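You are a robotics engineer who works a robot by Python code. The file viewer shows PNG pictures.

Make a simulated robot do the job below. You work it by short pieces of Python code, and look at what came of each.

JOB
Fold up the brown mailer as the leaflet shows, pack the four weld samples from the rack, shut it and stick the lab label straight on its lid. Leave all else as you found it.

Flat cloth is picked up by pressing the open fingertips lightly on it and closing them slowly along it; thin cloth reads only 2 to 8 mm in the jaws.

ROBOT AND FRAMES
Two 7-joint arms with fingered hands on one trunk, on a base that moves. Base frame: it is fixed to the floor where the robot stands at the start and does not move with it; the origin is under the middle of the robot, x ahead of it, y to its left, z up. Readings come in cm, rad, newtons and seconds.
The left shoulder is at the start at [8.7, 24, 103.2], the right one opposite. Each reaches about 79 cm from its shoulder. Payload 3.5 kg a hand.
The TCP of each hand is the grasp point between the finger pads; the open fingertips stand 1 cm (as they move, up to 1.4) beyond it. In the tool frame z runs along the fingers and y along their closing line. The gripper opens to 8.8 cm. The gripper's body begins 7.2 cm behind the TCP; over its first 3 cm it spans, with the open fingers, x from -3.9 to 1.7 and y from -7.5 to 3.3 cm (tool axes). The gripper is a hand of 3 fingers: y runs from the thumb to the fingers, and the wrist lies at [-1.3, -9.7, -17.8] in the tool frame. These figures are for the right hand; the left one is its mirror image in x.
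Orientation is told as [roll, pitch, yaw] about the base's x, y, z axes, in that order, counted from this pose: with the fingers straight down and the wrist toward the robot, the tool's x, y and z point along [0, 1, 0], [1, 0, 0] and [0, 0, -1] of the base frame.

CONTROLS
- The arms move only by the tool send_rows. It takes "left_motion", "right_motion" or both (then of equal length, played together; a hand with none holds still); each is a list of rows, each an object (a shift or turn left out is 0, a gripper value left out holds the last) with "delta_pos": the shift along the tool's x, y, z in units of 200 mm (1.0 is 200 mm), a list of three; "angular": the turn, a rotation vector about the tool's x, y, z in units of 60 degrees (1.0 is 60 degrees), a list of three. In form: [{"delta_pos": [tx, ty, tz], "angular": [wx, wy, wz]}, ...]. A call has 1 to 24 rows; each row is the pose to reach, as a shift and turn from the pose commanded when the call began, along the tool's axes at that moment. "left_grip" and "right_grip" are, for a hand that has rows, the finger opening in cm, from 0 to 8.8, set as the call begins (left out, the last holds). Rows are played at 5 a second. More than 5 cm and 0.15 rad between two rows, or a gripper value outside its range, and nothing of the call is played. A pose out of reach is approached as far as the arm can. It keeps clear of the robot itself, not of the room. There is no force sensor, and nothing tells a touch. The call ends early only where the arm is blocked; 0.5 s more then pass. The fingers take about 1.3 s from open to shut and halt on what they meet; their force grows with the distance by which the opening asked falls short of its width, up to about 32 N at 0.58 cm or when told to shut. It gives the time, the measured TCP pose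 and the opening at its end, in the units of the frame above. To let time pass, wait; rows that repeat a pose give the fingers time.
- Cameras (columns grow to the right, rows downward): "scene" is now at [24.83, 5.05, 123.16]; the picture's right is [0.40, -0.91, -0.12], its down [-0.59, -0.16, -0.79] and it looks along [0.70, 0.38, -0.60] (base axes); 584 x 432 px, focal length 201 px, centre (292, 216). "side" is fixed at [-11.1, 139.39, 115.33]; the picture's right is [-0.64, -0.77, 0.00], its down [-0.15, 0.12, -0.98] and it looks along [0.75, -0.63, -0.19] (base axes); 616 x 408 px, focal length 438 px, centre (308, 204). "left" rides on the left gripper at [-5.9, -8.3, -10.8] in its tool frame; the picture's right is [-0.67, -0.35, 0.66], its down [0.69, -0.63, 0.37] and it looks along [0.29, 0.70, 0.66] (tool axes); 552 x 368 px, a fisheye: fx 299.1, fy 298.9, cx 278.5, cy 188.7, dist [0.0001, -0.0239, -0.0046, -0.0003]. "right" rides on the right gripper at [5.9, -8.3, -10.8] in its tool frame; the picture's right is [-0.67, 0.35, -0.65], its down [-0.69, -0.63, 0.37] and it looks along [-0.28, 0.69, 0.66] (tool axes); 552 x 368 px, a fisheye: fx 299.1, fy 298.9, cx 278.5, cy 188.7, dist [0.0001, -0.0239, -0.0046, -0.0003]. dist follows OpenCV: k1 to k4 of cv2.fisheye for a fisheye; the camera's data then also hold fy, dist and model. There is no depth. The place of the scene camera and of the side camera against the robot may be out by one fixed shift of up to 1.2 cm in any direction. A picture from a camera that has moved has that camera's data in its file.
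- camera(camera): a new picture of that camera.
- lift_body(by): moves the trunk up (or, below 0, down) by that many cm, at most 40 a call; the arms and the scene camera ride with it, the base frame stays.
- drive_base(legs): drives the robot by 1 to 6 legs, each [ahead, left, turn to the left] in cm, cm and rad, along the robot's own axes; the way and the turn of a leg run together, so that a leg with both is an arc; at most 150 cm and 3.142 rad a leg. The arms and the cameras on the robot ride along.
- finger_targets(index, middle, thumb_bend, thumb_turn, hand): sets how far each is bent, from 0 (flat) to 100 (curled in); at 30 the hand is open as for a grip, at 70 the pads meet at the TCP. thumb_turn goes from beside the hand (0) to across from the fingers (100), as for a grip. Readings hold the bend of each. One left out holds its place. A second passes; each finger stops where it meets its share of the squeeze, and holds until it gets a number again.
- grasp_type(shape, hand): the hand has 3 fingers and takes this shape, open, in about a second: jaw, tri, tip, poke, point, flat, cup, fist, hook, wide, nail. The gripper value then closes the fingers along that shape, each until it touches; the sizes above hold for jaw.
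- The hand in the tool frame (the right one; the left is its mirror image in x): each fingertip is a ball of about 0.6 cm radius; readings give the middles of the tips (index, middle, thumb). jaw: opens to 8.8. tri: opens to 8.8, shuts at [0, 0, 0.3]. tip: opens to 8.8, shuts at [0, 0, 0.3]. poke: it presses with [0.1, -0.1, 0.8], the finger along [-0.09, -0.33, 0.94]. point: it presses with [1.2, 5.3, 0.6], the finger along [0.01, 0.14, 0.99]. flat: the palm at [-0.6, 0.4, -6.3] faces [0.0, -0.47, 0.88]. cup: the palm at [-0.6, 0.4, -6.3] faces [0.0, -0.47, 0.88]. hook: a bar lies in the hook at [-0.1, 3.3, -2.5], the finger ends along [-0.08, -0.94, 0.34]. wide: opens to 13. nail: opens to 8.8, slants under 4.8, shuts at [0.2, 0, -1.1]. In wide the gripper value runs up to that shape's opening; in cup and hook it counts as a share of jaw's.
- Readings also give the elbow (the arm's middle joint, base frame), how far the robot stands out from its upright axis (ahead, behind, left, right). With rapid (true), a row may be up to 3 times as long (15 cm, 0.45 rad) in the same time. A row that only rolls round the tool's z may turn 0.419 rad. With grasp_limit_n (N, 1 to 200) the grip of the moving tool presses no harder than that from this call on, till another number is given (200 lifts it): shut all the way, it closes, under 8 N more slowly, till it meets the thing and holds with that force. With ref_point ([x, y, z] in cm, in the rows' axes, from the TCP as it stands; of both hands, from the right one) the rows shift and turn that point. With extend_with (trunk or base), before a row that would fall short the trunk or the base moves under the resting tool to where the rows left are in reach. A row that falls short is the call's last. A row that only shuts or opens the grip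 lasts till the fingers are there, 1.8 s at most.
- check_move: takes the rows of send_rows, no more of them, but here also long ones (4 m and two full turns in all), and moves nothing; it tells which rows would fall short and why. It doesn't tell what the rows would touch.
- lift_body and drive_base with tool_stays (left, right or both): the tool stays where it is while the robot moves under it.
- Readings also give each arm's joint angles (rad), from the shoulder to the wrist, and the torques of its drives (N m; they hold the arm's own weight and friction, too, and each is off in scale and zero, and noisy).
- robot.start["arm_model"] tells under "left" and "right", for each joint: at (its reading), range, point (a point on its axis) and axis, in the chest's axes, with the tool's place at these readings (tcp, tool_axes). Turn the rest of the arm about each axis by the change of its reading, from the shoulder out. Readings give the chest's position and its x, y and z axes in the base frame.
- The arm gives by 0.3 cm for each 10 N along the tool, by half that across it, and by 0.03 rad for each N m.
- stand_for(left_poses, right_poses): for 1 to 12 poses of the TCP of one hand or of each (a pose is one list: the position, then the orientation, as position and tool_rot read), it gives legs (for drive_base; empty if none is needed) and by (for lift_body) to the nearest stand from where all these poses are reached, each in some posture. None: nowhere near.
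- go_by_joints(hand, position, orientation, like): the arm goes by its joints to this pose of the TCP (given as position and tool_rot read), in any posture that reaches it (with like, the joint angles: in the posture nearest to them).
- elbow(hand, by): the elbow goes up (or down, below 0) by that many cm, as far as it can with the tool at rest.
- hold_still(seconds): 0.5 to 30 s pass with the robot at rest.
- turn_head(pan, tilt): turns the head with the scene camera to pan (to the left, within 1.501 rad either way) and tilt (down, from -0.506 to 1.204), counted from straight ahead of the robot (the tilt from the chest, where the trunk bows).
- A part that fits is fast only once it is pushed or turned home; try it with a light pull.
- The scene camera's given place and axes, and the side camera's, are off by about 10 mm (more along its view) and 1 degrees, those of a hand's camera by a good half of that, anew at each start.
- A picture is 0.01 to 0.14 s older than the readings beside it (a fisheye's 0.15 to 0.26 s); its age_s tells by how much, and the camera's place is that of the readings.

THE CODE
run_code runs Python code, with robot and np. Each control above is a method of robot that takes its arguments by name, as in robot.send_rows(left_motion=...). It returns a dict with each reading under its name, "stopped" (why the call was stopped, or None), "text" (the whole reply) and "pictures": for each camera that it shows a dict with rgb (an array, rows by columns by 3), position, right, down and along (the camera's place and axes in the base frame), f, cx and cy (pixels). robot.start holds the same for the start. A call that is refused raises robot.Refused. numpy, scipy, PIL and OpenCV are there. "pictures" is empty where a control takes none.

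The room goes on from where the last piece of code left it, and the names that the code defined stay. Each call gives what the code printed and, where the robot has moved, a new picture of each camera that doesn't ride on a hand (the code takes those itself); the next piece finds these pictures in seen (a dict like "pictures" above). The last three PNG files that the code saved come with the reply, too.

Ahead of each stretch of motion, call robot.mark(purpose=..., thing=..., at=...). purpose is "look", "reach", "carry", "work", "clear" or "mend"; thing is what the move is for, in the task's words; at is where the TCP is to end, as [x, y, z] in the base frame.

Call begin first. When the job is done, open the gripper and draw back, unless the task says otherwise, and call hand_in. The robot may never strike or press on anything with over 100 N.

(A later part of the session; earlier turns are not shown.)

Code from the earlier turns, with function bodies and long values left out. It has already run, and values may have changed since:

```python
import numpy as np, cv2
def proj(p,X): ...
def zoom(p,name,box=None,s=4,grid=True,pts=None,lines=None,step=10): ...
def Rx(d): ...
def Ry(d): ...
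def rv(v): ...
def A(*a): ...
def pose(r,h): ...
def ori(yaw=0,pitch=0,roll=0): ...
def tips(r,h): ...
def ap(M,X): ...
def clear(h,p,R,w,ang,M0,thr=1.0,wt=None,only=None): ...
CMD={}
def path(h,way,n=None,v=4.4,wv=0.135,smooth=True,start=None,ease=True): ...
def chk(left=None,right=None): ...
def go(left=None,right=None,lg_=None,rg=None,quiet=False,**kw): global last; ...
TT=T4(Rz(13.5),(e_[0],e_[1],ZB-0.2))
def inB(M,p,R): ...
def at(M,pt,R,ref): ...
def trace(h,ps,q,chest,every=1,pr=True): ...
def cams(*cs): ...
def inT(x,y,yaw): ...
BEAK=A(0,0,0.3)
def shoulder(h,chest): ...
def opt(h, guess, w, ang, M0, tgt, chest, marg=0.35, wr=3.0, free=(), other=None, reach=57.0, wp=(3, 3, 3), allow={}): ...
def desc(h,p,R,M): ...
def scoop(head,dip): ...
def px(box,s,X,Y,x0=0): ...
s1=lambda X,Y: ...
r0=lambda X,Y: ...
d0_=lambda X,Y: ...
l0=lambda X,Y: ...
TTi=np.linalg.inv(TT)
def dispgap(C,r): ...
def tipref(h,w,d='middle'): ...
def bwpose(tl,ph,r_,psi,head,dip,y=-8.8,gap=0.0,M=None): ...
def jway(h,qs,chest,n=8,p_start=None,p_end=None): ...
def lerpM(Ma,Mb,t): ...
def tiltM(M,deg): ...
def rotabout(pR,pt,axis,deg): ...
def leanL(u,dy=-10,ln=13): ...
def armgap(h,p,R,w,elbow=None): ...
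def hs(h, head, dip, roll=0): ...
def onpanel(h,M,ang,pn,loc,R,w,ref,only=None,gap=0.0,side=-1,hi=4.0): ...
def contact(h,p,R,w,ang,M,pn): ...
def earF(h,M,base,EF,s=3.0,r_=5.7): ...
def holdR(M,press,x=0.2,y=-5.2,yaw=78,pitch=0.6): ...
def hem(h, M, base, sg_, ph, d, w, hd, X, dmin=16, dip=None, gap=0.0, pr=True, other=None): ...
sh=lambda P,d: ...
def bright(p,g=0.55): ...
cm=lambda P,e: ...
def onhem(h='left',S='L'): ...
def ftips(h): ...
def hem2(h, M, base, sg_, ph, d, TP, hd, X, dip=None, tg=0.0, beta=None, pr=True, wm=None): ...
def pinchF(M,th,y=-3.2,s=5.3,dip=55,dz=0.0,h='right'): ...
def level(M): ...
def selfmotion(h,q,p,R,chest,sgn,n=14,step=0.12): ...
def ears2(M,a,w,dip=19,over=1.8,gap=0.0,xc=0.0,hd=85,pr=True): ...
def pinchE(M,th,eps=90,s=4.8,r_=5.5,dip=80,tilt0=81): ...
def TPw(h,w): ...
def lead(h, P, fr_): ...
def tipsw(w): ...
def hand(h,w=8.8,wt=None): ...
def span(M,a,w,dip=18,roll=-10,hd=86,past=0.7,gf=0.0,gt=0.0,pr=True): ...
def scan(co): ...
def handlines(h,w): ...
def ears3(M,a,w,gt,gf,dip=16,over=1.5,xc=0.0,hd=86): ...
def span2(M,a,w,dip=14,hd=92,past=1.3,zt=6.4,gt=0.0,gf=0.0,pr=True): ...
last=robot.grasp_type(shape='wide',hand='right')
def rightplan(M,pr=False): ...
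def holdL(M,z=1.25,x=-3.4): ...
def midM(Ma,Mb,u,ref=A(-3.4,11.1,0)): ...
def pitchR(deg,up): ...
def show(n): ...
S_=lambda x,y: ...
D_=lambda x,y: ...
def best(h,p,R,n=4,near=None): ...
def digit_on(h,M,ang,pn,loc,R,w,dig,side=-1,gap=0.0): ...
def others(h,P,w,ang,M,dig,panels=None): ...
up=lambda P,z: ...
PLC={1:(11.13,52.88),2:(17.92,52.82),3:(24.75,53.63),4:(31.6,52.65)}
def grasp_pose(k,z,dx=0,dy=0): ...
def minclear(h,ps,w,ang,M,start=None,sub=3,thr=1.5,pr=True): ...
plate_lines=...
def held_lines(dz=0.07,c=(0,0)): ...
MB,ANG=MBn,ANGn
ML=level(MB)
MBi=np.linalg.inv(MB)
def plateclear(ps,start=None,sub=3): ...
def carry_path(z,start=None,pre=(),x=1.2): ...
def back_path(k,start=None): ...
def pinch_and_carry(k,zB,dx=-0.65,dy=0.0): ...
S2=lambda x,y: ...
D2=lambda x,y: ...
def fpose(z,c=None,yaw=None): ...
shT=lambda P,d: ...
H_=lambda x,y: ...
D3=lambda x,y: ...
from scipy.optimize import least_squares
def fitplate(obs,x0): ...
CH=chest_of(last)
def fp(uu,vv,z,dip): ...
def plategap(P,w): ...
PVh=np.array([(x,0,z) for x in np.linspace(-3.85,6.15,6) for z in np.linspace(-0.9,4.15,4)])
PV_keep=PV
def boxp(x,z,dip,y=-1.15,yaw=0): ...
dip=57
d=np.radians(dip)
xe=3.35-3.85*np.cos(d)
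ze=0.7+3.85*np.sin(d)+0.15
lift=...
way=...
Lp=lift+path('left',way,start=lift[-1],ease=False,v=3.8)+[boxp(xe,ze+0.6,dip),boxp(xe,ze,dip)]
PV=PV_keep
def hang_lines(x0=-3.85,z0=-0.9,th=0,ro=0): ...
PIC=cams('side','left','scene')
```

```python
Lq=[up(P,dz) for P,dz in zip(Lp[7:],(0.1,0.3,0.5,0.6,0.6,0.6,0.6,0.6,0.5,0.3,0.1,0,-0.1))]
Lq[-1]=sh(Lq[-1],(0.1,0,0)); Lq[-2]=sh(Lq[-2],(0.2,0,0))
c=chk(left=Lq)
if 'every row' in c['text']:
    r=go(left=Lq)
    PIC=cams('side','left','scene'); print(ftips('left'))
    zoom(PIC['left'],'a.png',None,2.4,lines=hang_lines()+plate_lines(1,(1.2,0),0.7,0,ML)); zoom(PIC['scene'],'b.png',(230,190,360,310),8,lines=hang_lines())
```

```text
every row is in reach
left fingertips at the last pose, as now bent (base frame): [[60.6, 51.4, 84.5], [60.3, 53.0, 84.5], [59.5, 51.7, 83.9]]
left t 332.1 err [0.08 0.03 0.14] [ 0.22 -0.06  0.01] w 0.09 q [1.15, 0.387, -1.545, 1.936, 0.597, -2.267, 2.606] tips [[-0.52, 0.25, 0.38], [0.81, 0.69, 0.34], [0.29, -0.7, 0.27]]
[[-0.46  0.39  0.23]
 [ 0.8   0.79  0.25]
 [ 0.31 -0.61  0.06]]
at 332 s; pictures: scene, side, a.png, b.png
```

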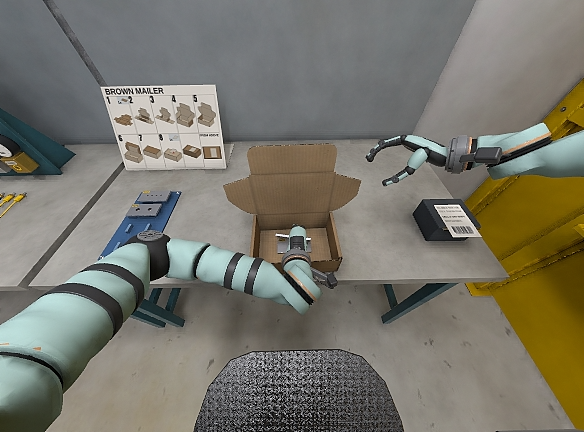

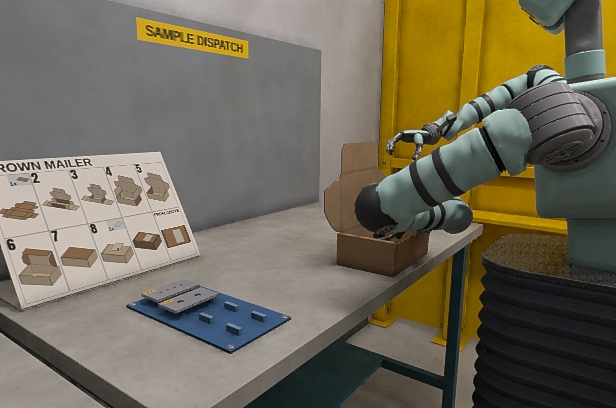

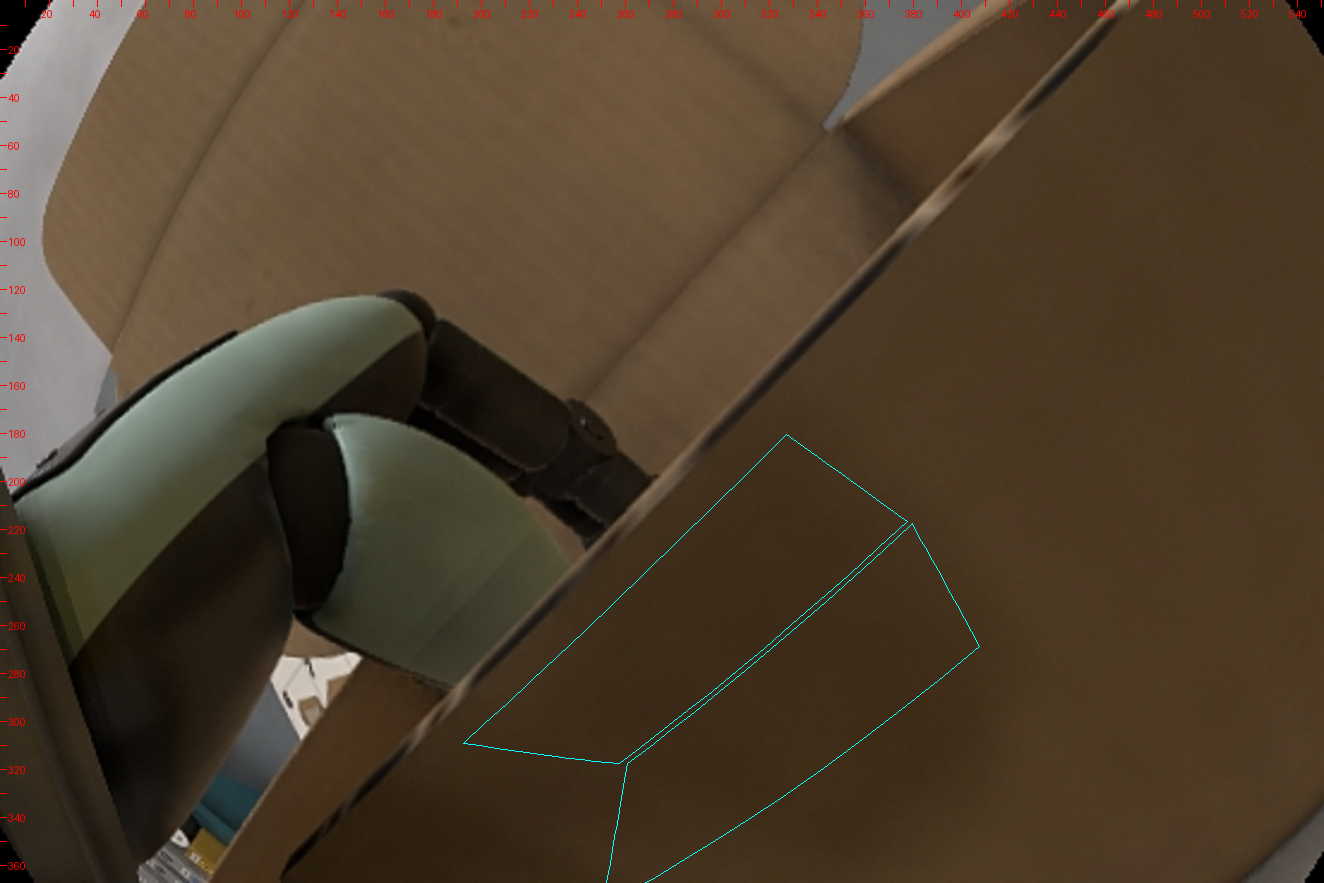

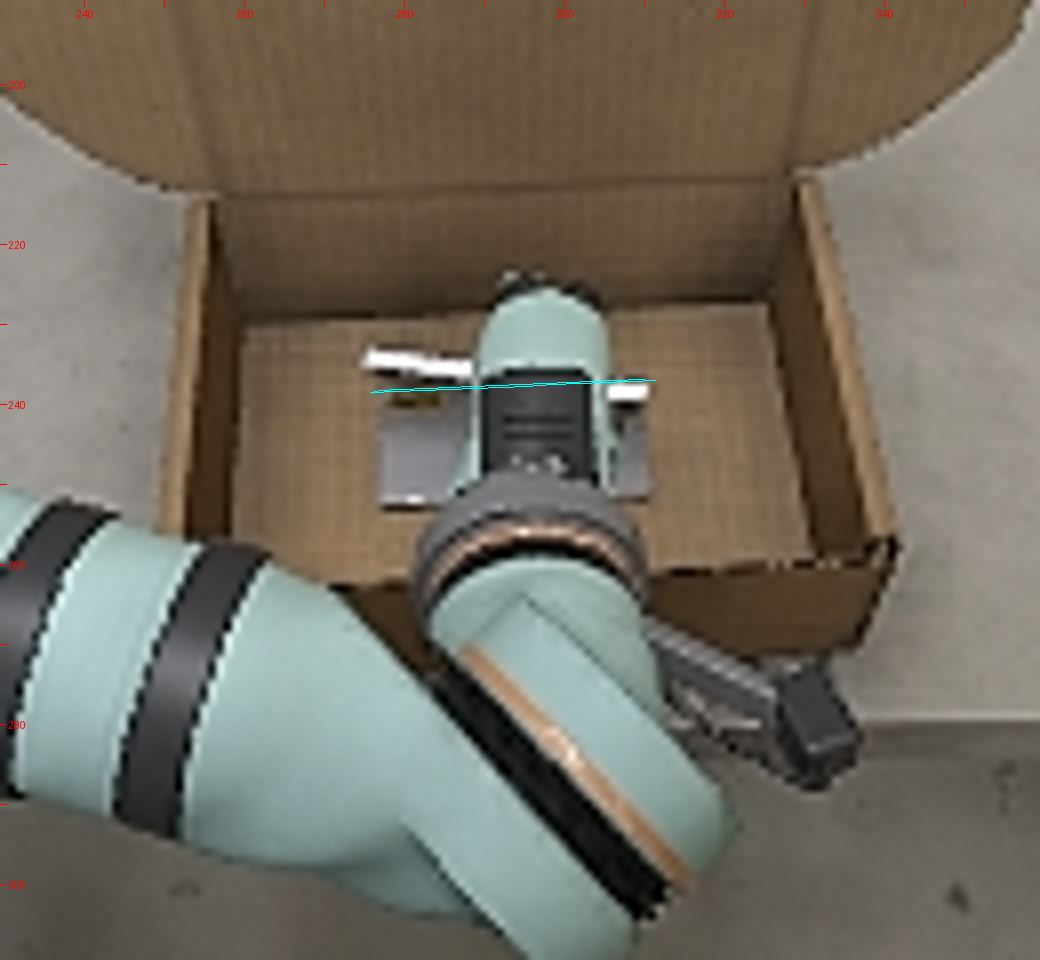

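```python
robot.mark(purpose='clear',thing='weld sample 2',at=[float(x) for x in CMD['left'][0]])
r=go(left=[sh(CMD['left'],(-0.1,0,-0.15))],lg_=6.2)
PIC=cams('side','left','scene'); print(ap(MBi,tips(last,'left')).round(2))
zoom(PIC['scene'],'b.png',(230,190,360,310),8,lines=plate_lines(1,(1.2,0),1.15,0,ML))
```

```text
left t 332.8 err [0.15 0.14 0.07] [ 0.22 -0.06  0.01] w 0.67 q [1.147, 0.386, -1.548, 1.934, 0.592, -2.265, 2.608] tips [[-0.51, 0.67, 0.29], [0.8, 0.93, 0.27], [0.35, -1.1, 0.14]]
[[ 1.99 -1.56  4.27]
 [ 2.2  -0.25  4.43]
 [ 0.42 -0.7   3.43]]
at 334 s; pictures: scene, side, b.png
```

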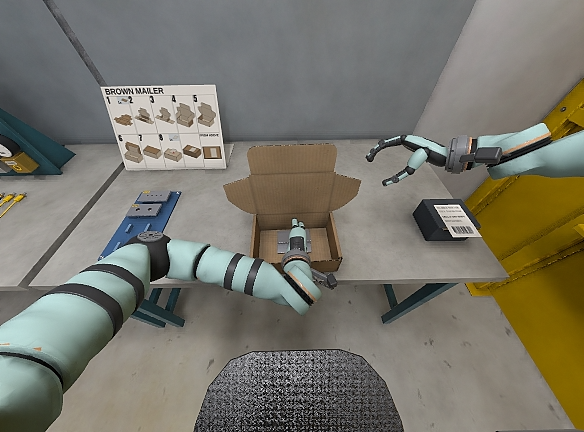

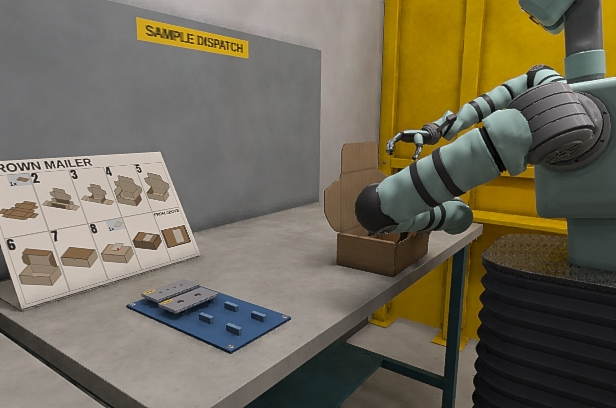

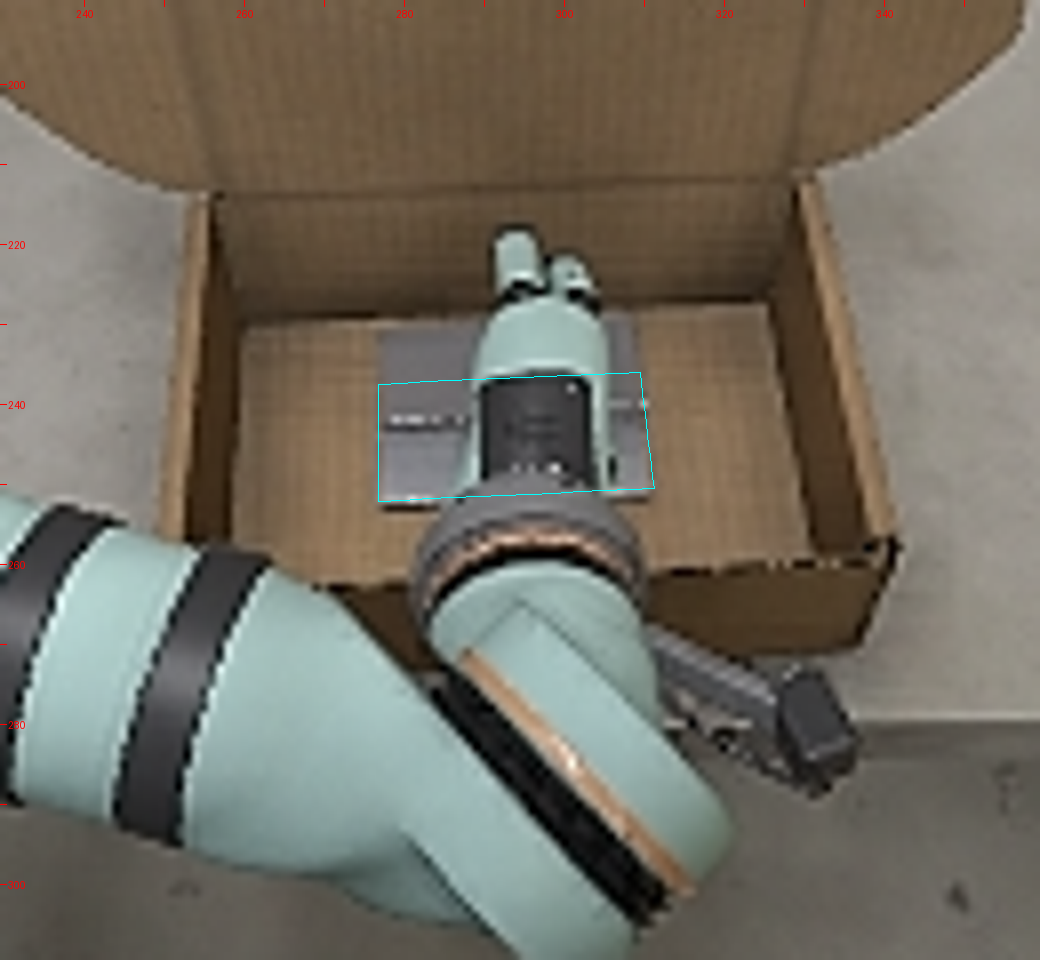

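```python
PIC=cams('side'); 
eL=A(0.0,0.08,0.13)
k=3; c=PLC[k]; c=(c[0]+0.08,c[1]+0.03); PLC[3]=c
s=sh(CMD['left'],(0,0,1.2))
way=[boxp(0.8,8.5,68,y=-0.3),boxp(0.2,11.3,80,y=5),inB(TT,A(9.5,19,12),ori(1,-4)),inB(TT,A(13.5,33,11),ori(0.5)),inB(TT,A(c[0]-2.4,c[1]-4,8),ori(0)),cm(grasp_pose(k,5.0,-0.15),eL)]
Lp=[s]+path('left',way,start=s,ease=False)+[cm(grasp_pose(k,3.4,-0.15),eL)]
print(len(Lp)); o=minclear('left',Lp,5.6,ANG,MB,thr=2.0); c_=chk(left=Lp)
if 'every row' in c_['text'] and all(v_[0]>0.8 for v_ in o.values()):
    robot.mark(purpose='reach',thing='weld sample 3',at=[float(x) for x in grasp_pose(k,1.8,-0.4)[0]])
    r=go(left=Lp,lg_=5.2); print(ap(TTi,tips(last,'left')).round(2))
    PIC=cams('scene','side','left'); ln=sum([plate_lines(k) for k in (3,4)],[])
    zoom(PIC['left'],'a.png',None,2.4,lines=ln,pts=tips(last,'left')); zoom(PIC['side'],'b.png',(120,240,280,350),8,lines=ln); zoom(PIC['scene'],'c.png',(230,190,360,290),8,lines=plate_lines(1,(1.2,0),0.7,0,ML))
```

```text
17
left 5.6 {'base': (1.75, 'thumb', 0), 'front': (1.19, 'ring', 0), 'table': (1.95, 'thumb', 0)}
every row is in reach
left fingertips at the last pose, as now bent (base frame): [[65.2, 105.3, 83.2], [65.0, 106.7, 83.2], [58.1, 104.1, 83.3]]
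left t 338.0 err [0.22 0.19 0.14] [ 0.14  0.15 -0.21] w 5.21 q [0.787, 1.189, -0.682, 1.129, 1.569, -0.895, 0.267] tips [[-0.5, 3.18, 0.31], [0.91, 3.16, 0.32], [0.08, -3.35, 0.22]]
[[28.09 53.2   3.09]
 [28.08 54.61  3.09]
 [21.57 53.81  3.2 ]]
at 338 s; pictures: scene, side, a.png, b.png, c.png
```

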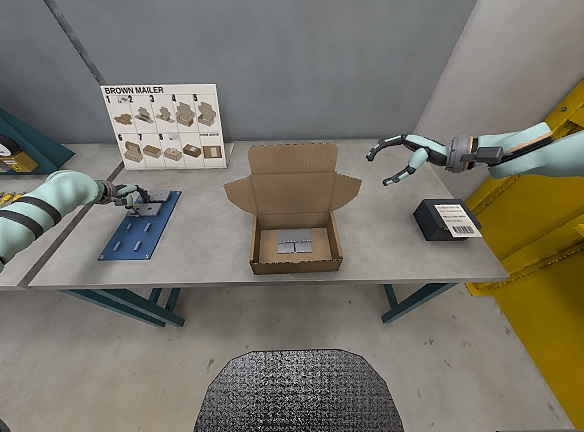

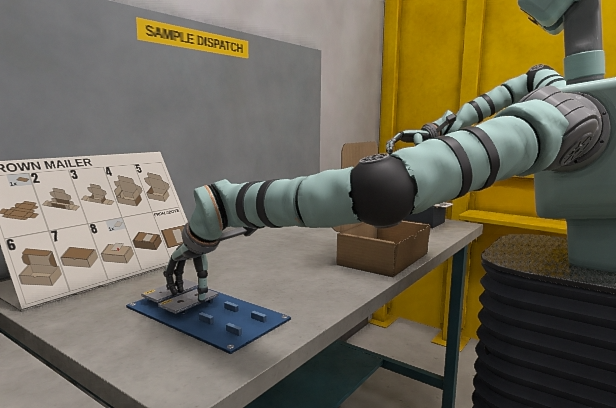

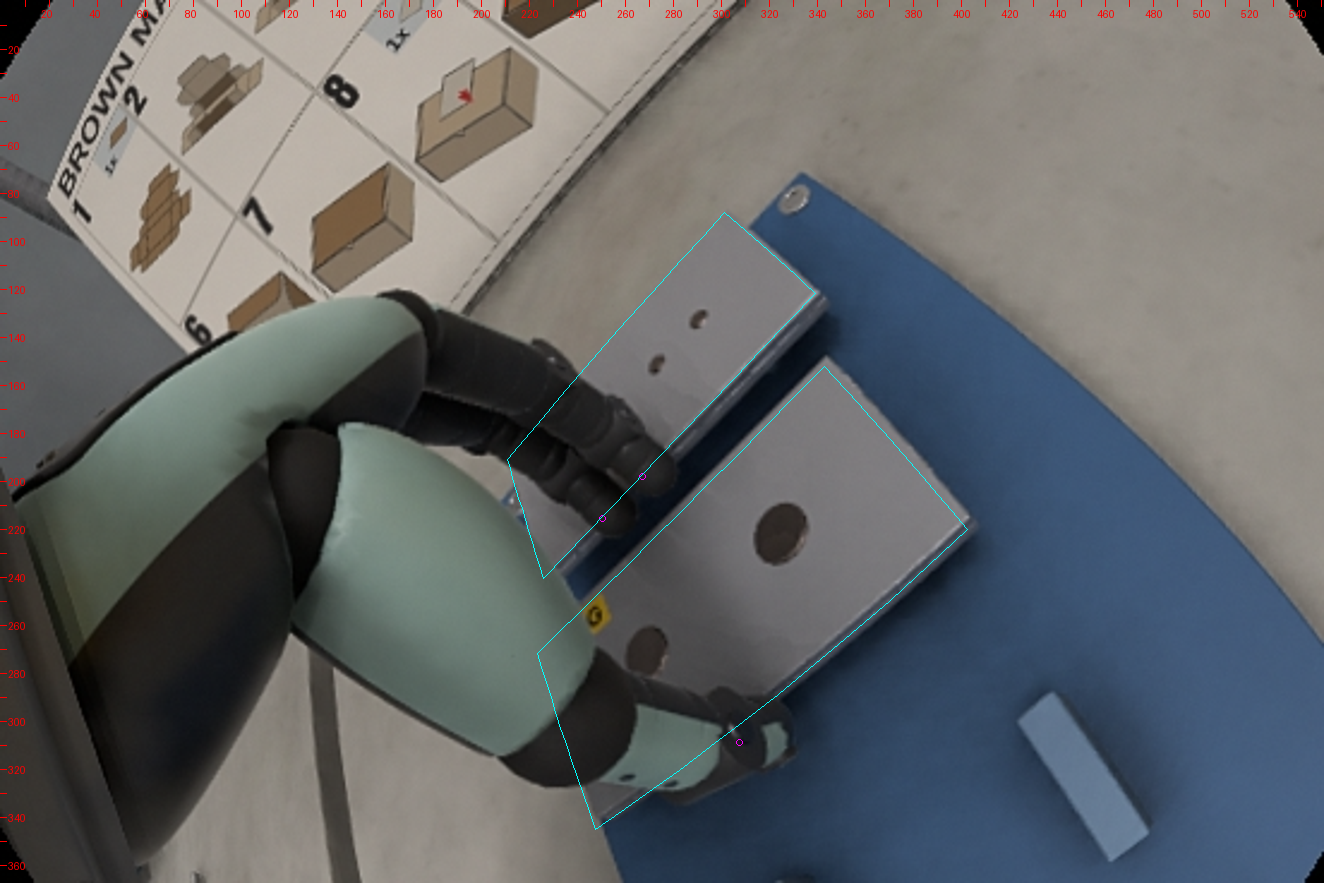

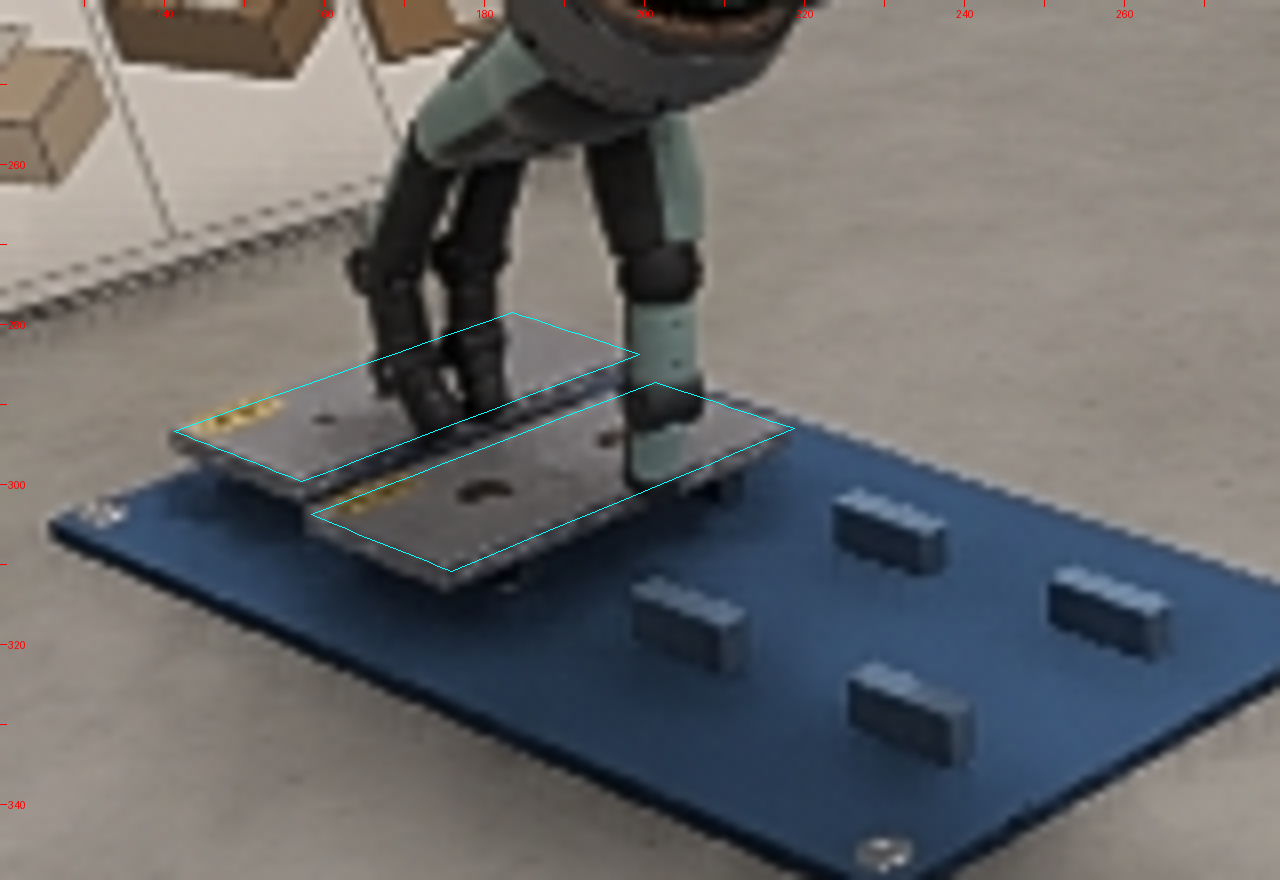

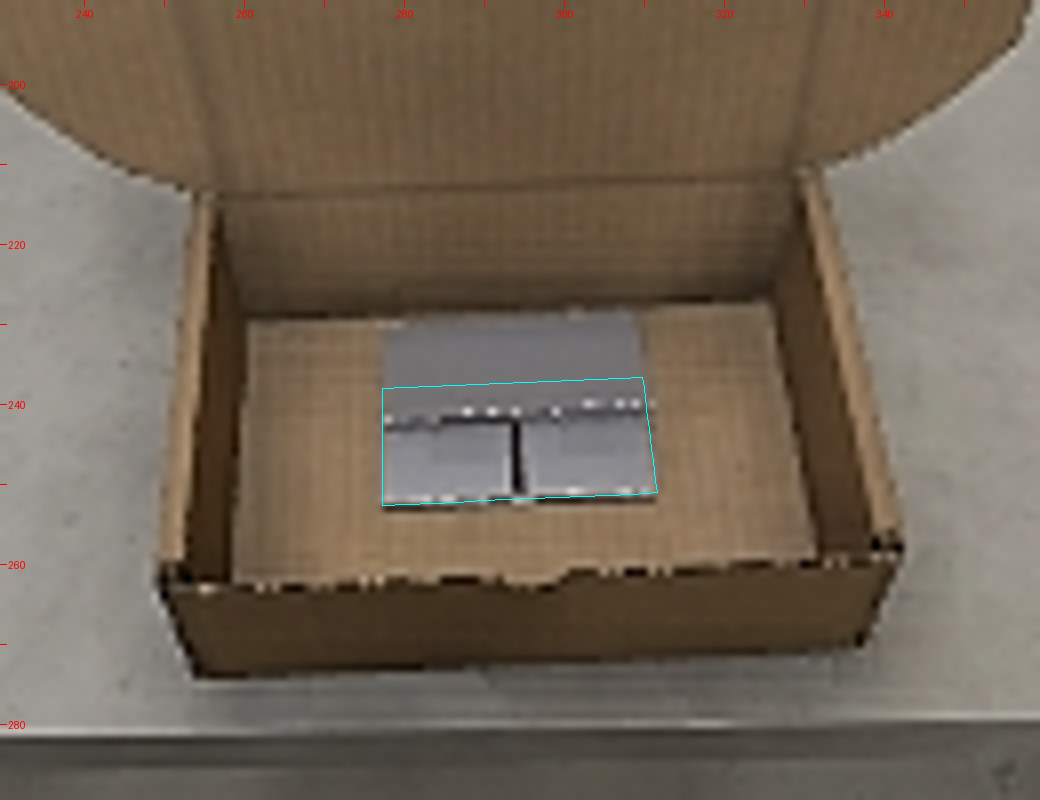

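```python
S0=CMD['left']
Lp=[shT(S0,d) for d in ((-0.08,-0.15,-0.7),(-0.28,-0.22,-1.2),(-0.5,-0.22,-1.62))]
robot.mark(purpose='reach',thing='weld sample 3',at=[float(x) for x in Lp[-1][0]])
r=go(left=Lp); t=ap(TTi,tips(last,'left')); print(t.round(2))
if t[:,2].max()<1.8:
    r=go(left=[CMD['left']],lg_=3.4,grasp_limit_n=22); print(ap(TTi,tips(last,'left')).round(2))
PIC=cams('side','left'); print(ftips('left'))
zoom(PIC['left'],'a.png',None,2.4,lines=held_lines(0.45,(0.0,0.0)),pts=tips(last,'left')); zoom(PIC['side'],'b.png',(130,260,250,330),11,lines=ln)
```

```text
left t 339.0 err [-0.03 -0.03  0.25] [ 0.26 -0.11 -0.15] w 5.25 q [0.756, 1.18, -0.684, 1.143, 1.536, -0.853, 0.272] tips [[-0.5, 3.18, 0.31], [0.91, 3.16, 0.32], [0.08, -3.35, 0.22]]
[[27.31 52.83  1.6 ]
 [27.29 54.24  1.59]
 [20.78 53.43  1.67]]
left t 340.4 err [0.09 0.09 0.06] [ 0.2   0.16 -0.21] w 2.13 q [0.757, 1.178, -0.686, 1.14, 1.539, -0.857, 0.271] tips [[-0.36, 0.88, -0.02], [0.93, 1.6, 0.11], [-0.12, -0.33, -0.17]]
[[25.15 53.06  1.73]
 [25.88 54.35  1.6 ]
 [23.94 53.31  1.88]]
[[-0.4   1.01 -0.1 ]
 [ 0.97  1.75  0.  ]
 [-0.12 -0.16 -0.3 ]]
at 340 s; pictures: scene, side, a.png, b.png
```

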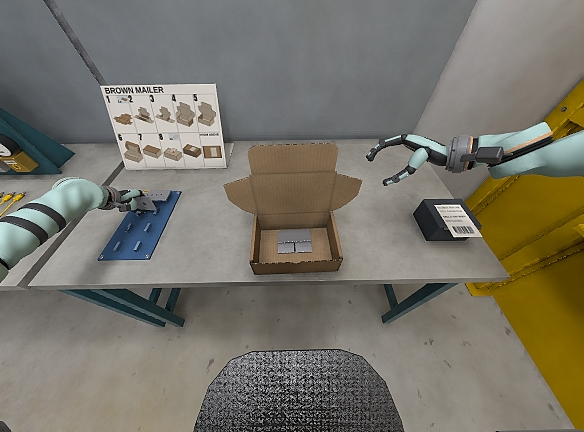

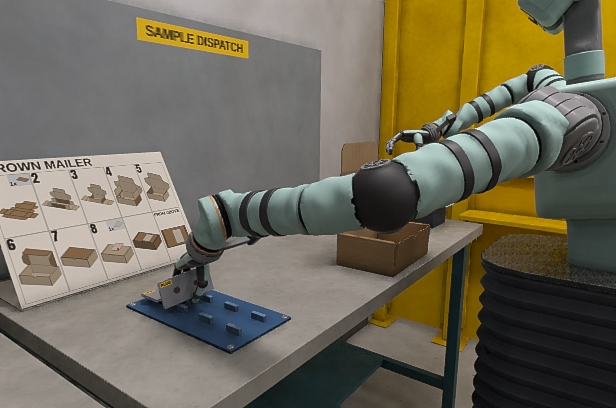

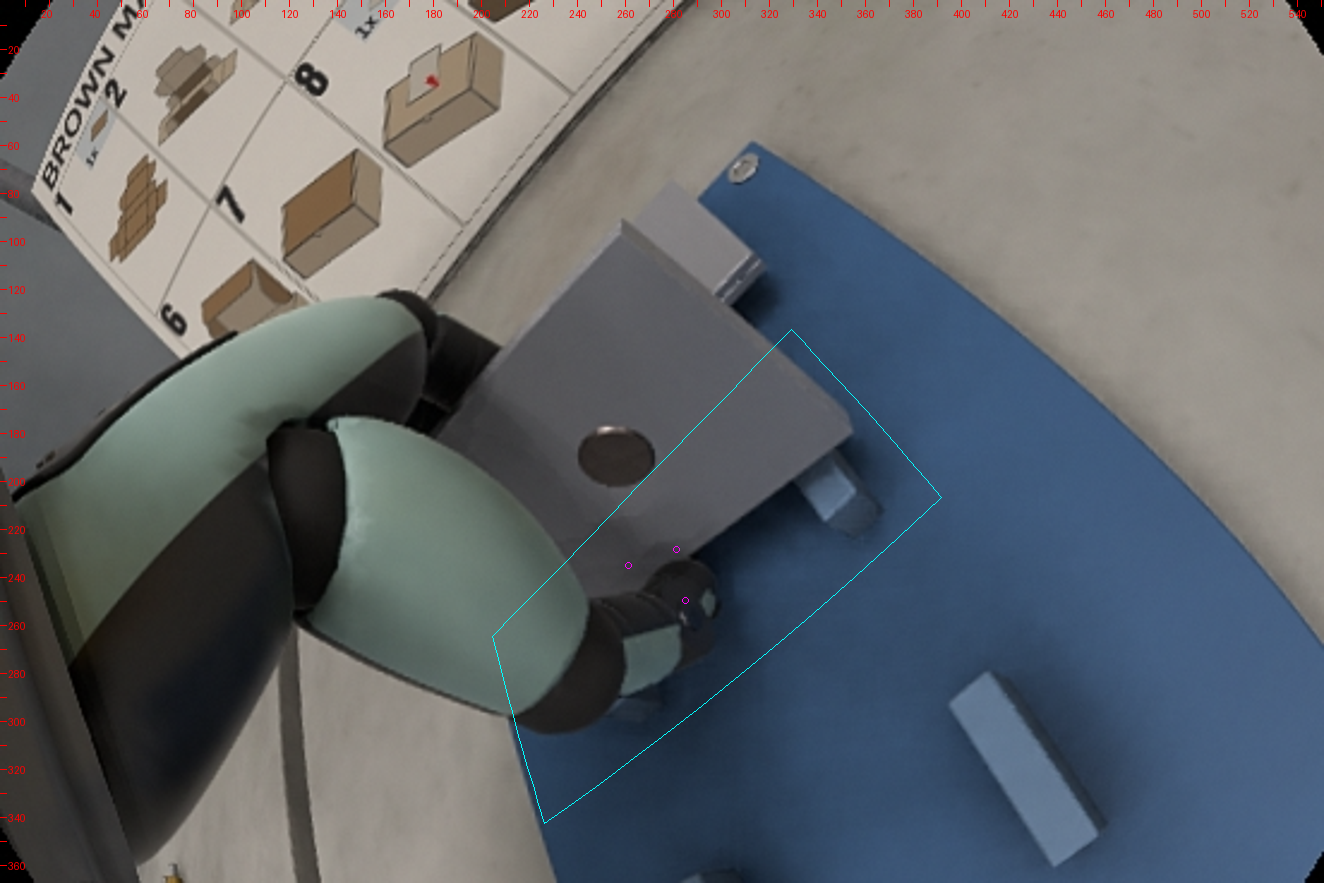

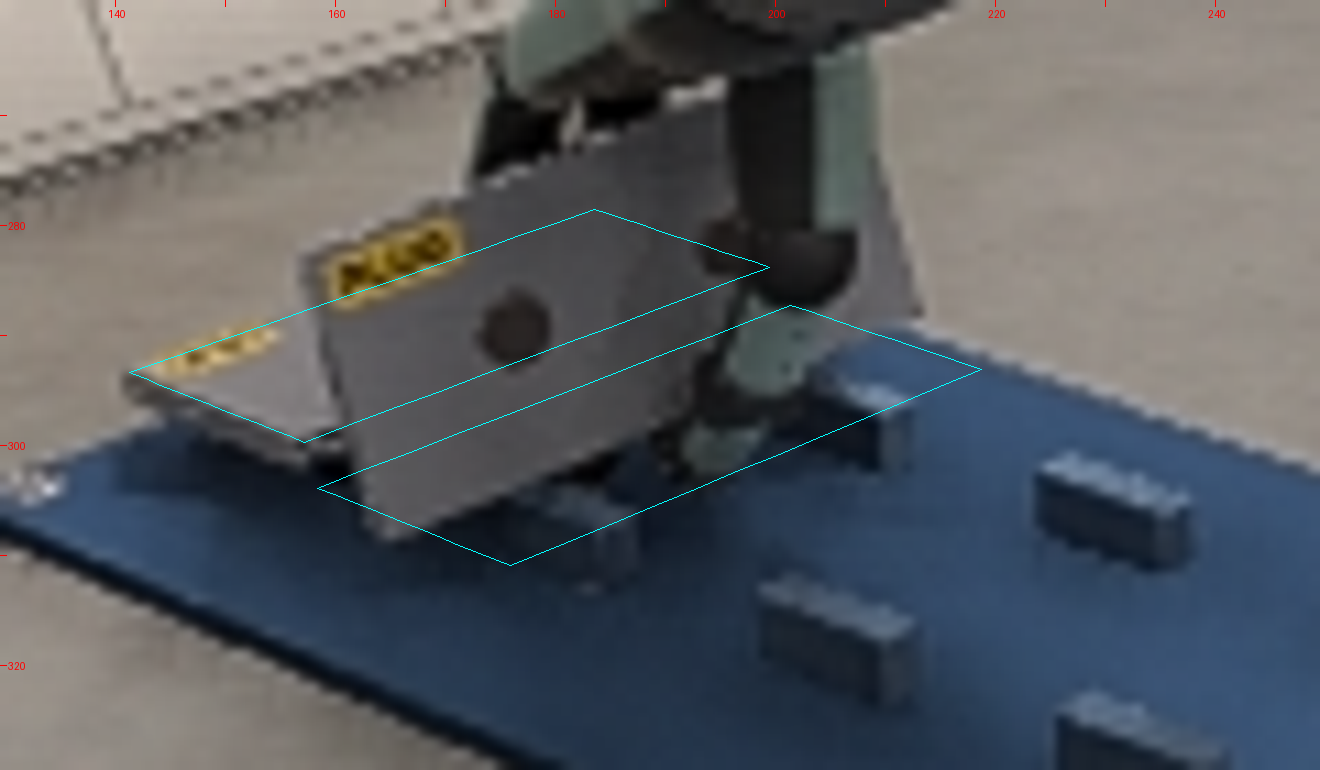

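```python
PIC=cams('side','left','scene')
HL=lambda x,y:(x/2.4-.5,y/2.4-.5); D4=lambda x,y:(130+x/11-.5,260+y/11-.5)
def fit6(obs,x0,M=TT):
    def W(x,l): return ap(M,rv(np.radians(x[3:6]))@np.array(l,float)+x[:3])
    so=least_squares(lambda x:np.concatenate([proj(p,W(x,l))[0]-np.array(q) for p,l,q in obs]),x0); print(so.x.round(2),so.fun.round(1)); return so.x,W
obs=[(PIC['left'],(2.5,-5,0),HL(622,232)),(PIC['left'],(-2.5,-5,0),HL(852,432)),(PIC['side'],(2.5,5,0),D4(318,268)),(PIC['side'],(-2.5,5,0),D4(385,540)),(PIC['side'],(-2.5,-5,0),D4(922,315))]
x3,W3=fit6(obs,[25,53.5,4,0,-65,0])
for l in ((-2.5,-5,0),(-2.5,5,0),(2.5,5,0),(2.5,-5,0)): print(ap(TTi,W3(x3,l)).round(2))
V=np.array([W3(x3,l) for l in ((-2.5,-5,0),(-2.5,5,0),(2.5,5,0),(2.5,-5,0))]); l3=list(zip(V,np.roll(V,-1,0)))
rails=[(ap(TT,A(x-1.35,y,1.65)),ap(TT,A(x+1.35,y,1.65))) for x in (11.1,17.9,24.75) for y in (50.3,55.5)]
zoom(PIC['left'],'a.png',(200,60,480,340),4.5,lines=l3+rails); zoom(PIC['side'],'b.png',(130,260,280,345),9,lines=l3+rails); zoom(PIC['scene'],'c.png',(100,170,200,250),12,lines=l3)
```

```text
[ 25.44  53.72   4.37 -10.1  -69.98  -6.53] [-0.5 -0.   0.6 -0.2 -0.8 -1.6  0.6  0.6  0.   2.7]
[23.68 48.8   2.39]
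[25.5  58.61  1.65]
[27.2  58.64  6.36]
[25.38 48.84  7.09]
at 340 s; pictures: a.png, b.png, c.png
```

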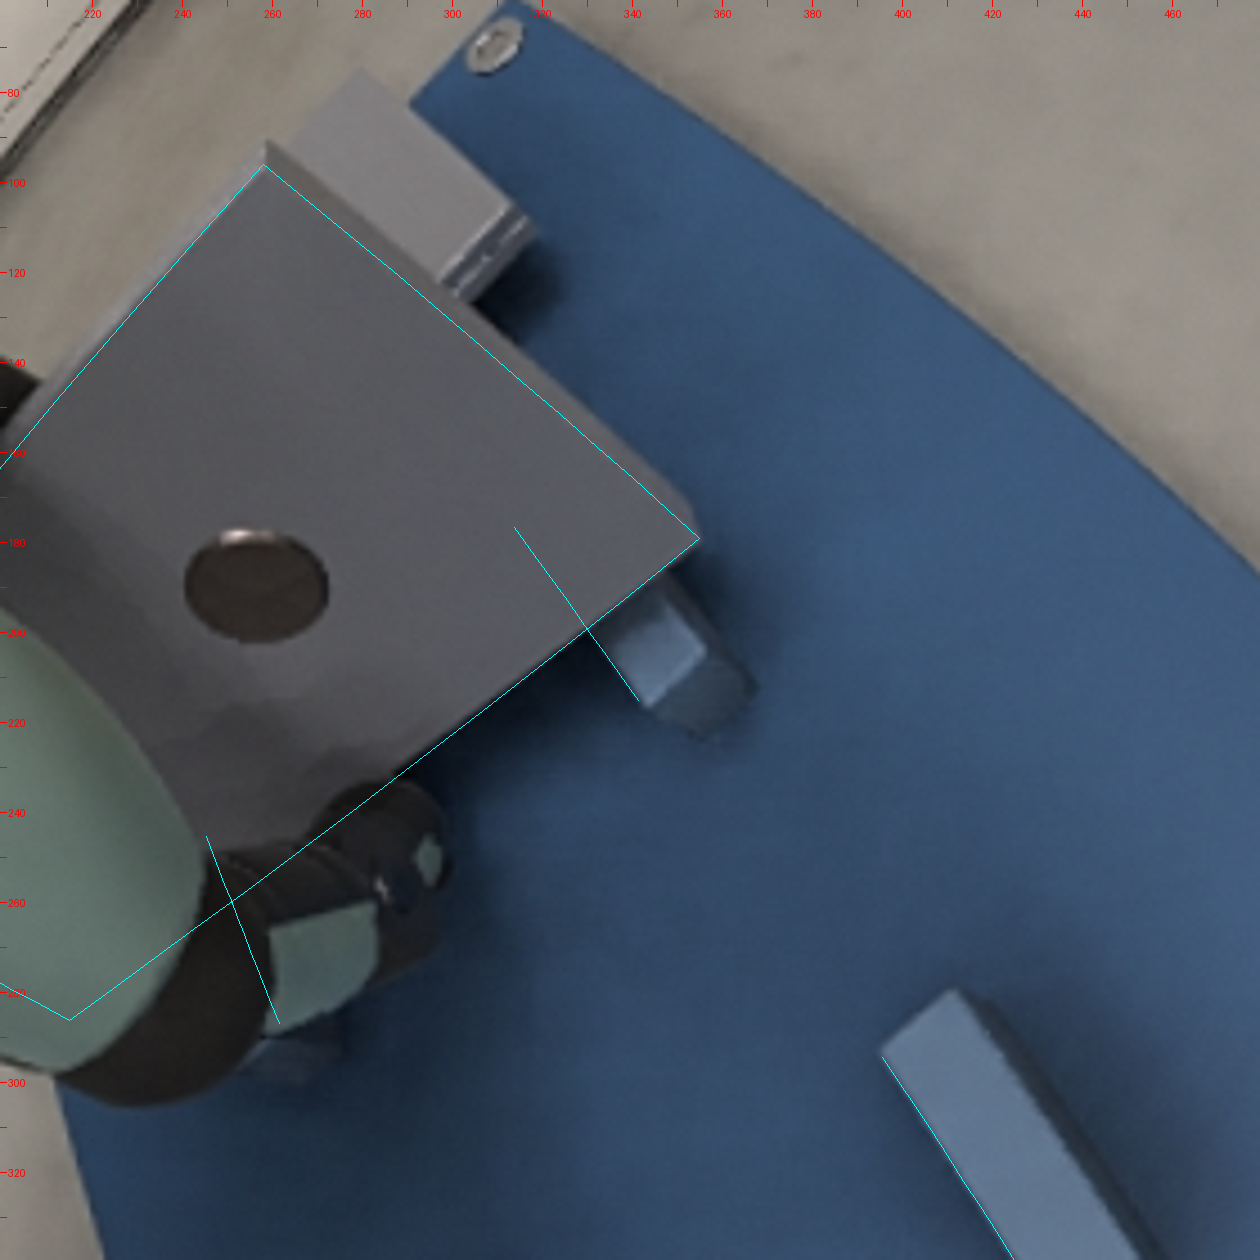

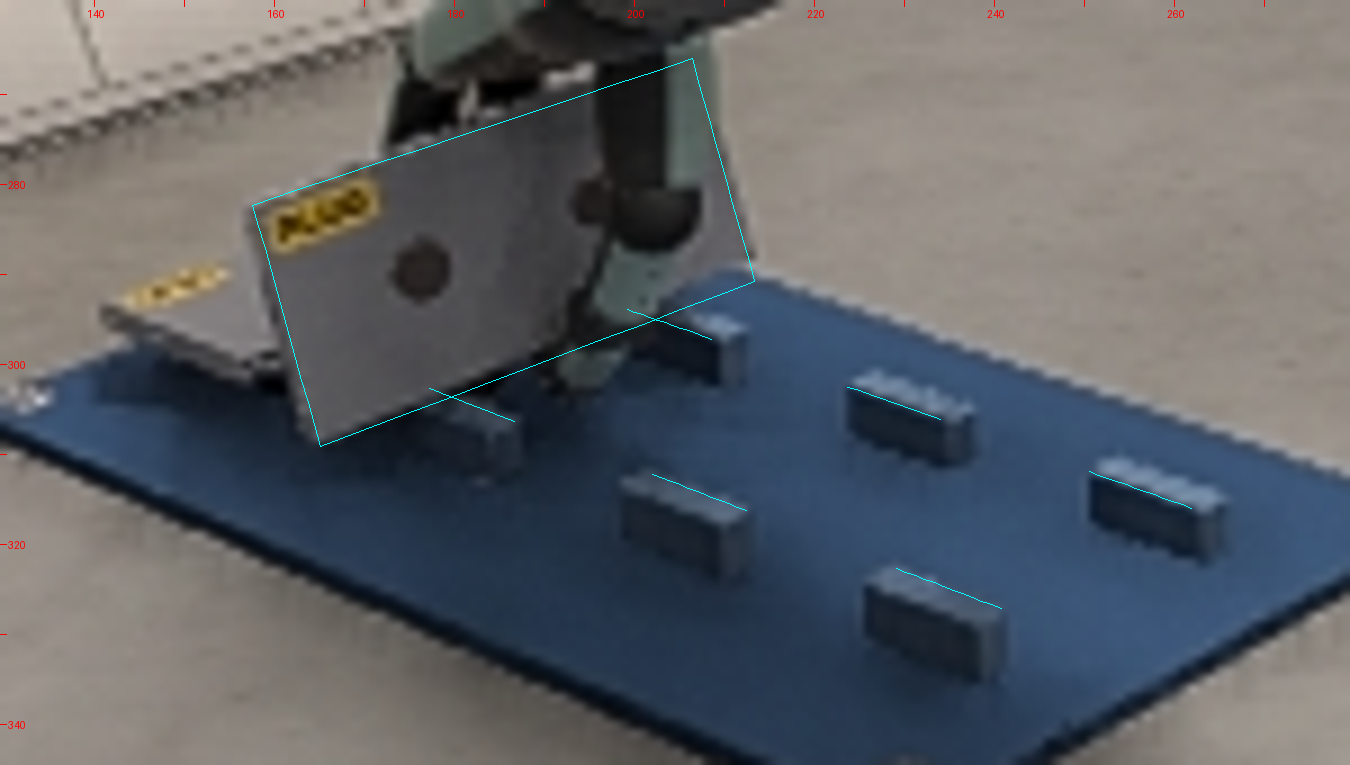

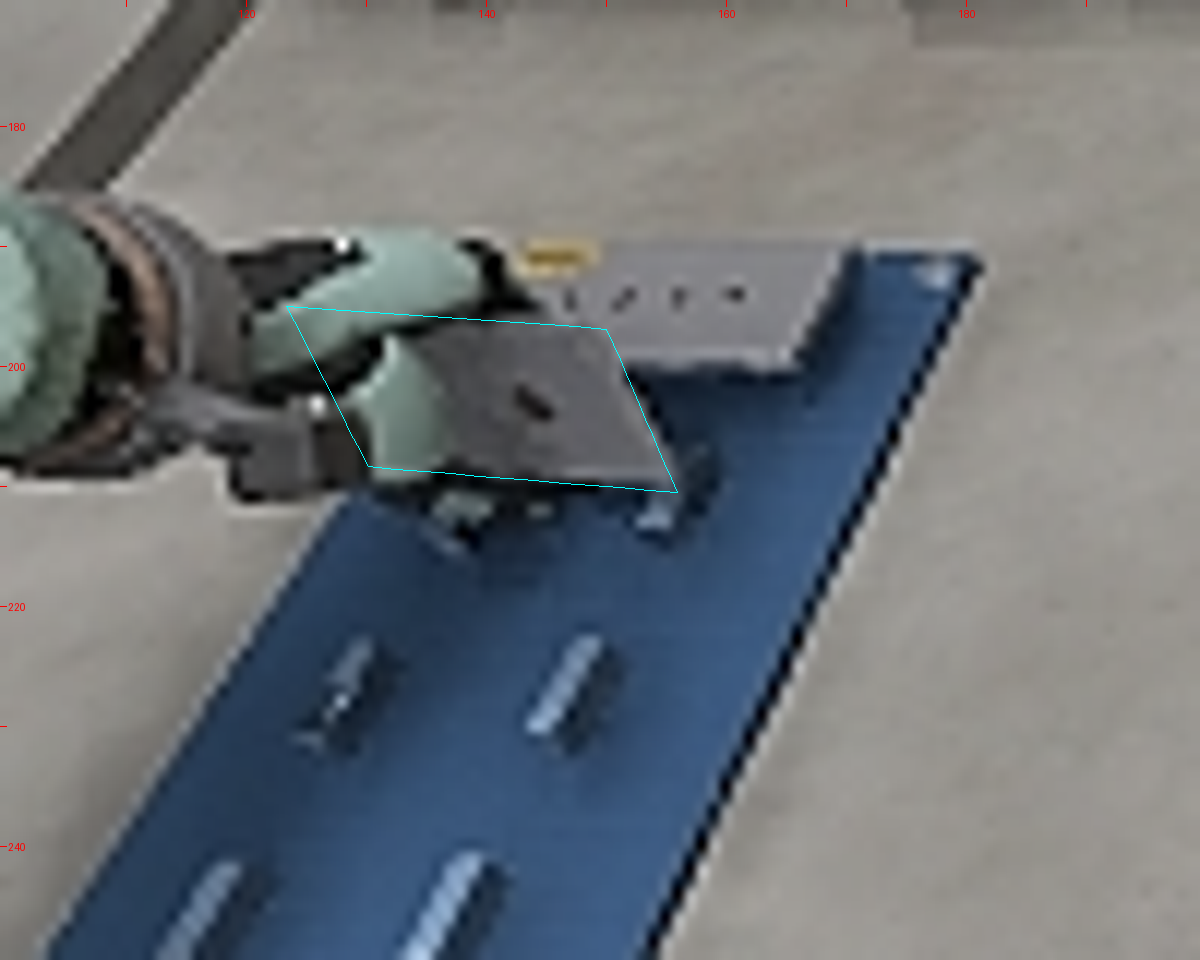

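```python
print(last['left_bend'])
robot.mark(purpose='mend',thing='weld sample 3 (tipped up in the hand)',at=[float(x) for x in shT(CMD['left'],(0.4,0.1,3.4))[0]])
r=go(left=[CMD['left']],lg_=2.45); print(ap(TTi,tips(last,'left')).round(2),last['left_bend'])
PIC=cams('side','left'); print(ftips('left'))
zoom(PIC['left'],'a.png',(160,60,440,340),4,lines=l3); zoom(PIC['side'],'b.png',(130,260,250,330),10,lines=l3)
```

```text
[71.0, 62.0, 83.0, 100.0]
left t 341.4 err [0.08 0.1  0.08] [ 0.17  0.28 -0.21] w 2.08 q [0.757, 1.178, -0.686, 1.14, 1.539, -0.859, 0.271] tips [[-0.39, 1.04, 0.19], [0.97, 1.43, 0.16], [-0.05, -0.65, -0.08]]
[[25.3  53.05  1.53]
 [25.7  54.41  1.57]
 [23.62 53.39  1.81]] [70.0, 64.0, 63.0, 100.0]
[[-0.32  1.13  0.  ]
 [ 0.92  1.53  0.  ]
 [-0.05 -0.45 -0.2 ]]
at 341 s; pictures: scene, side, a.png, b.png
```

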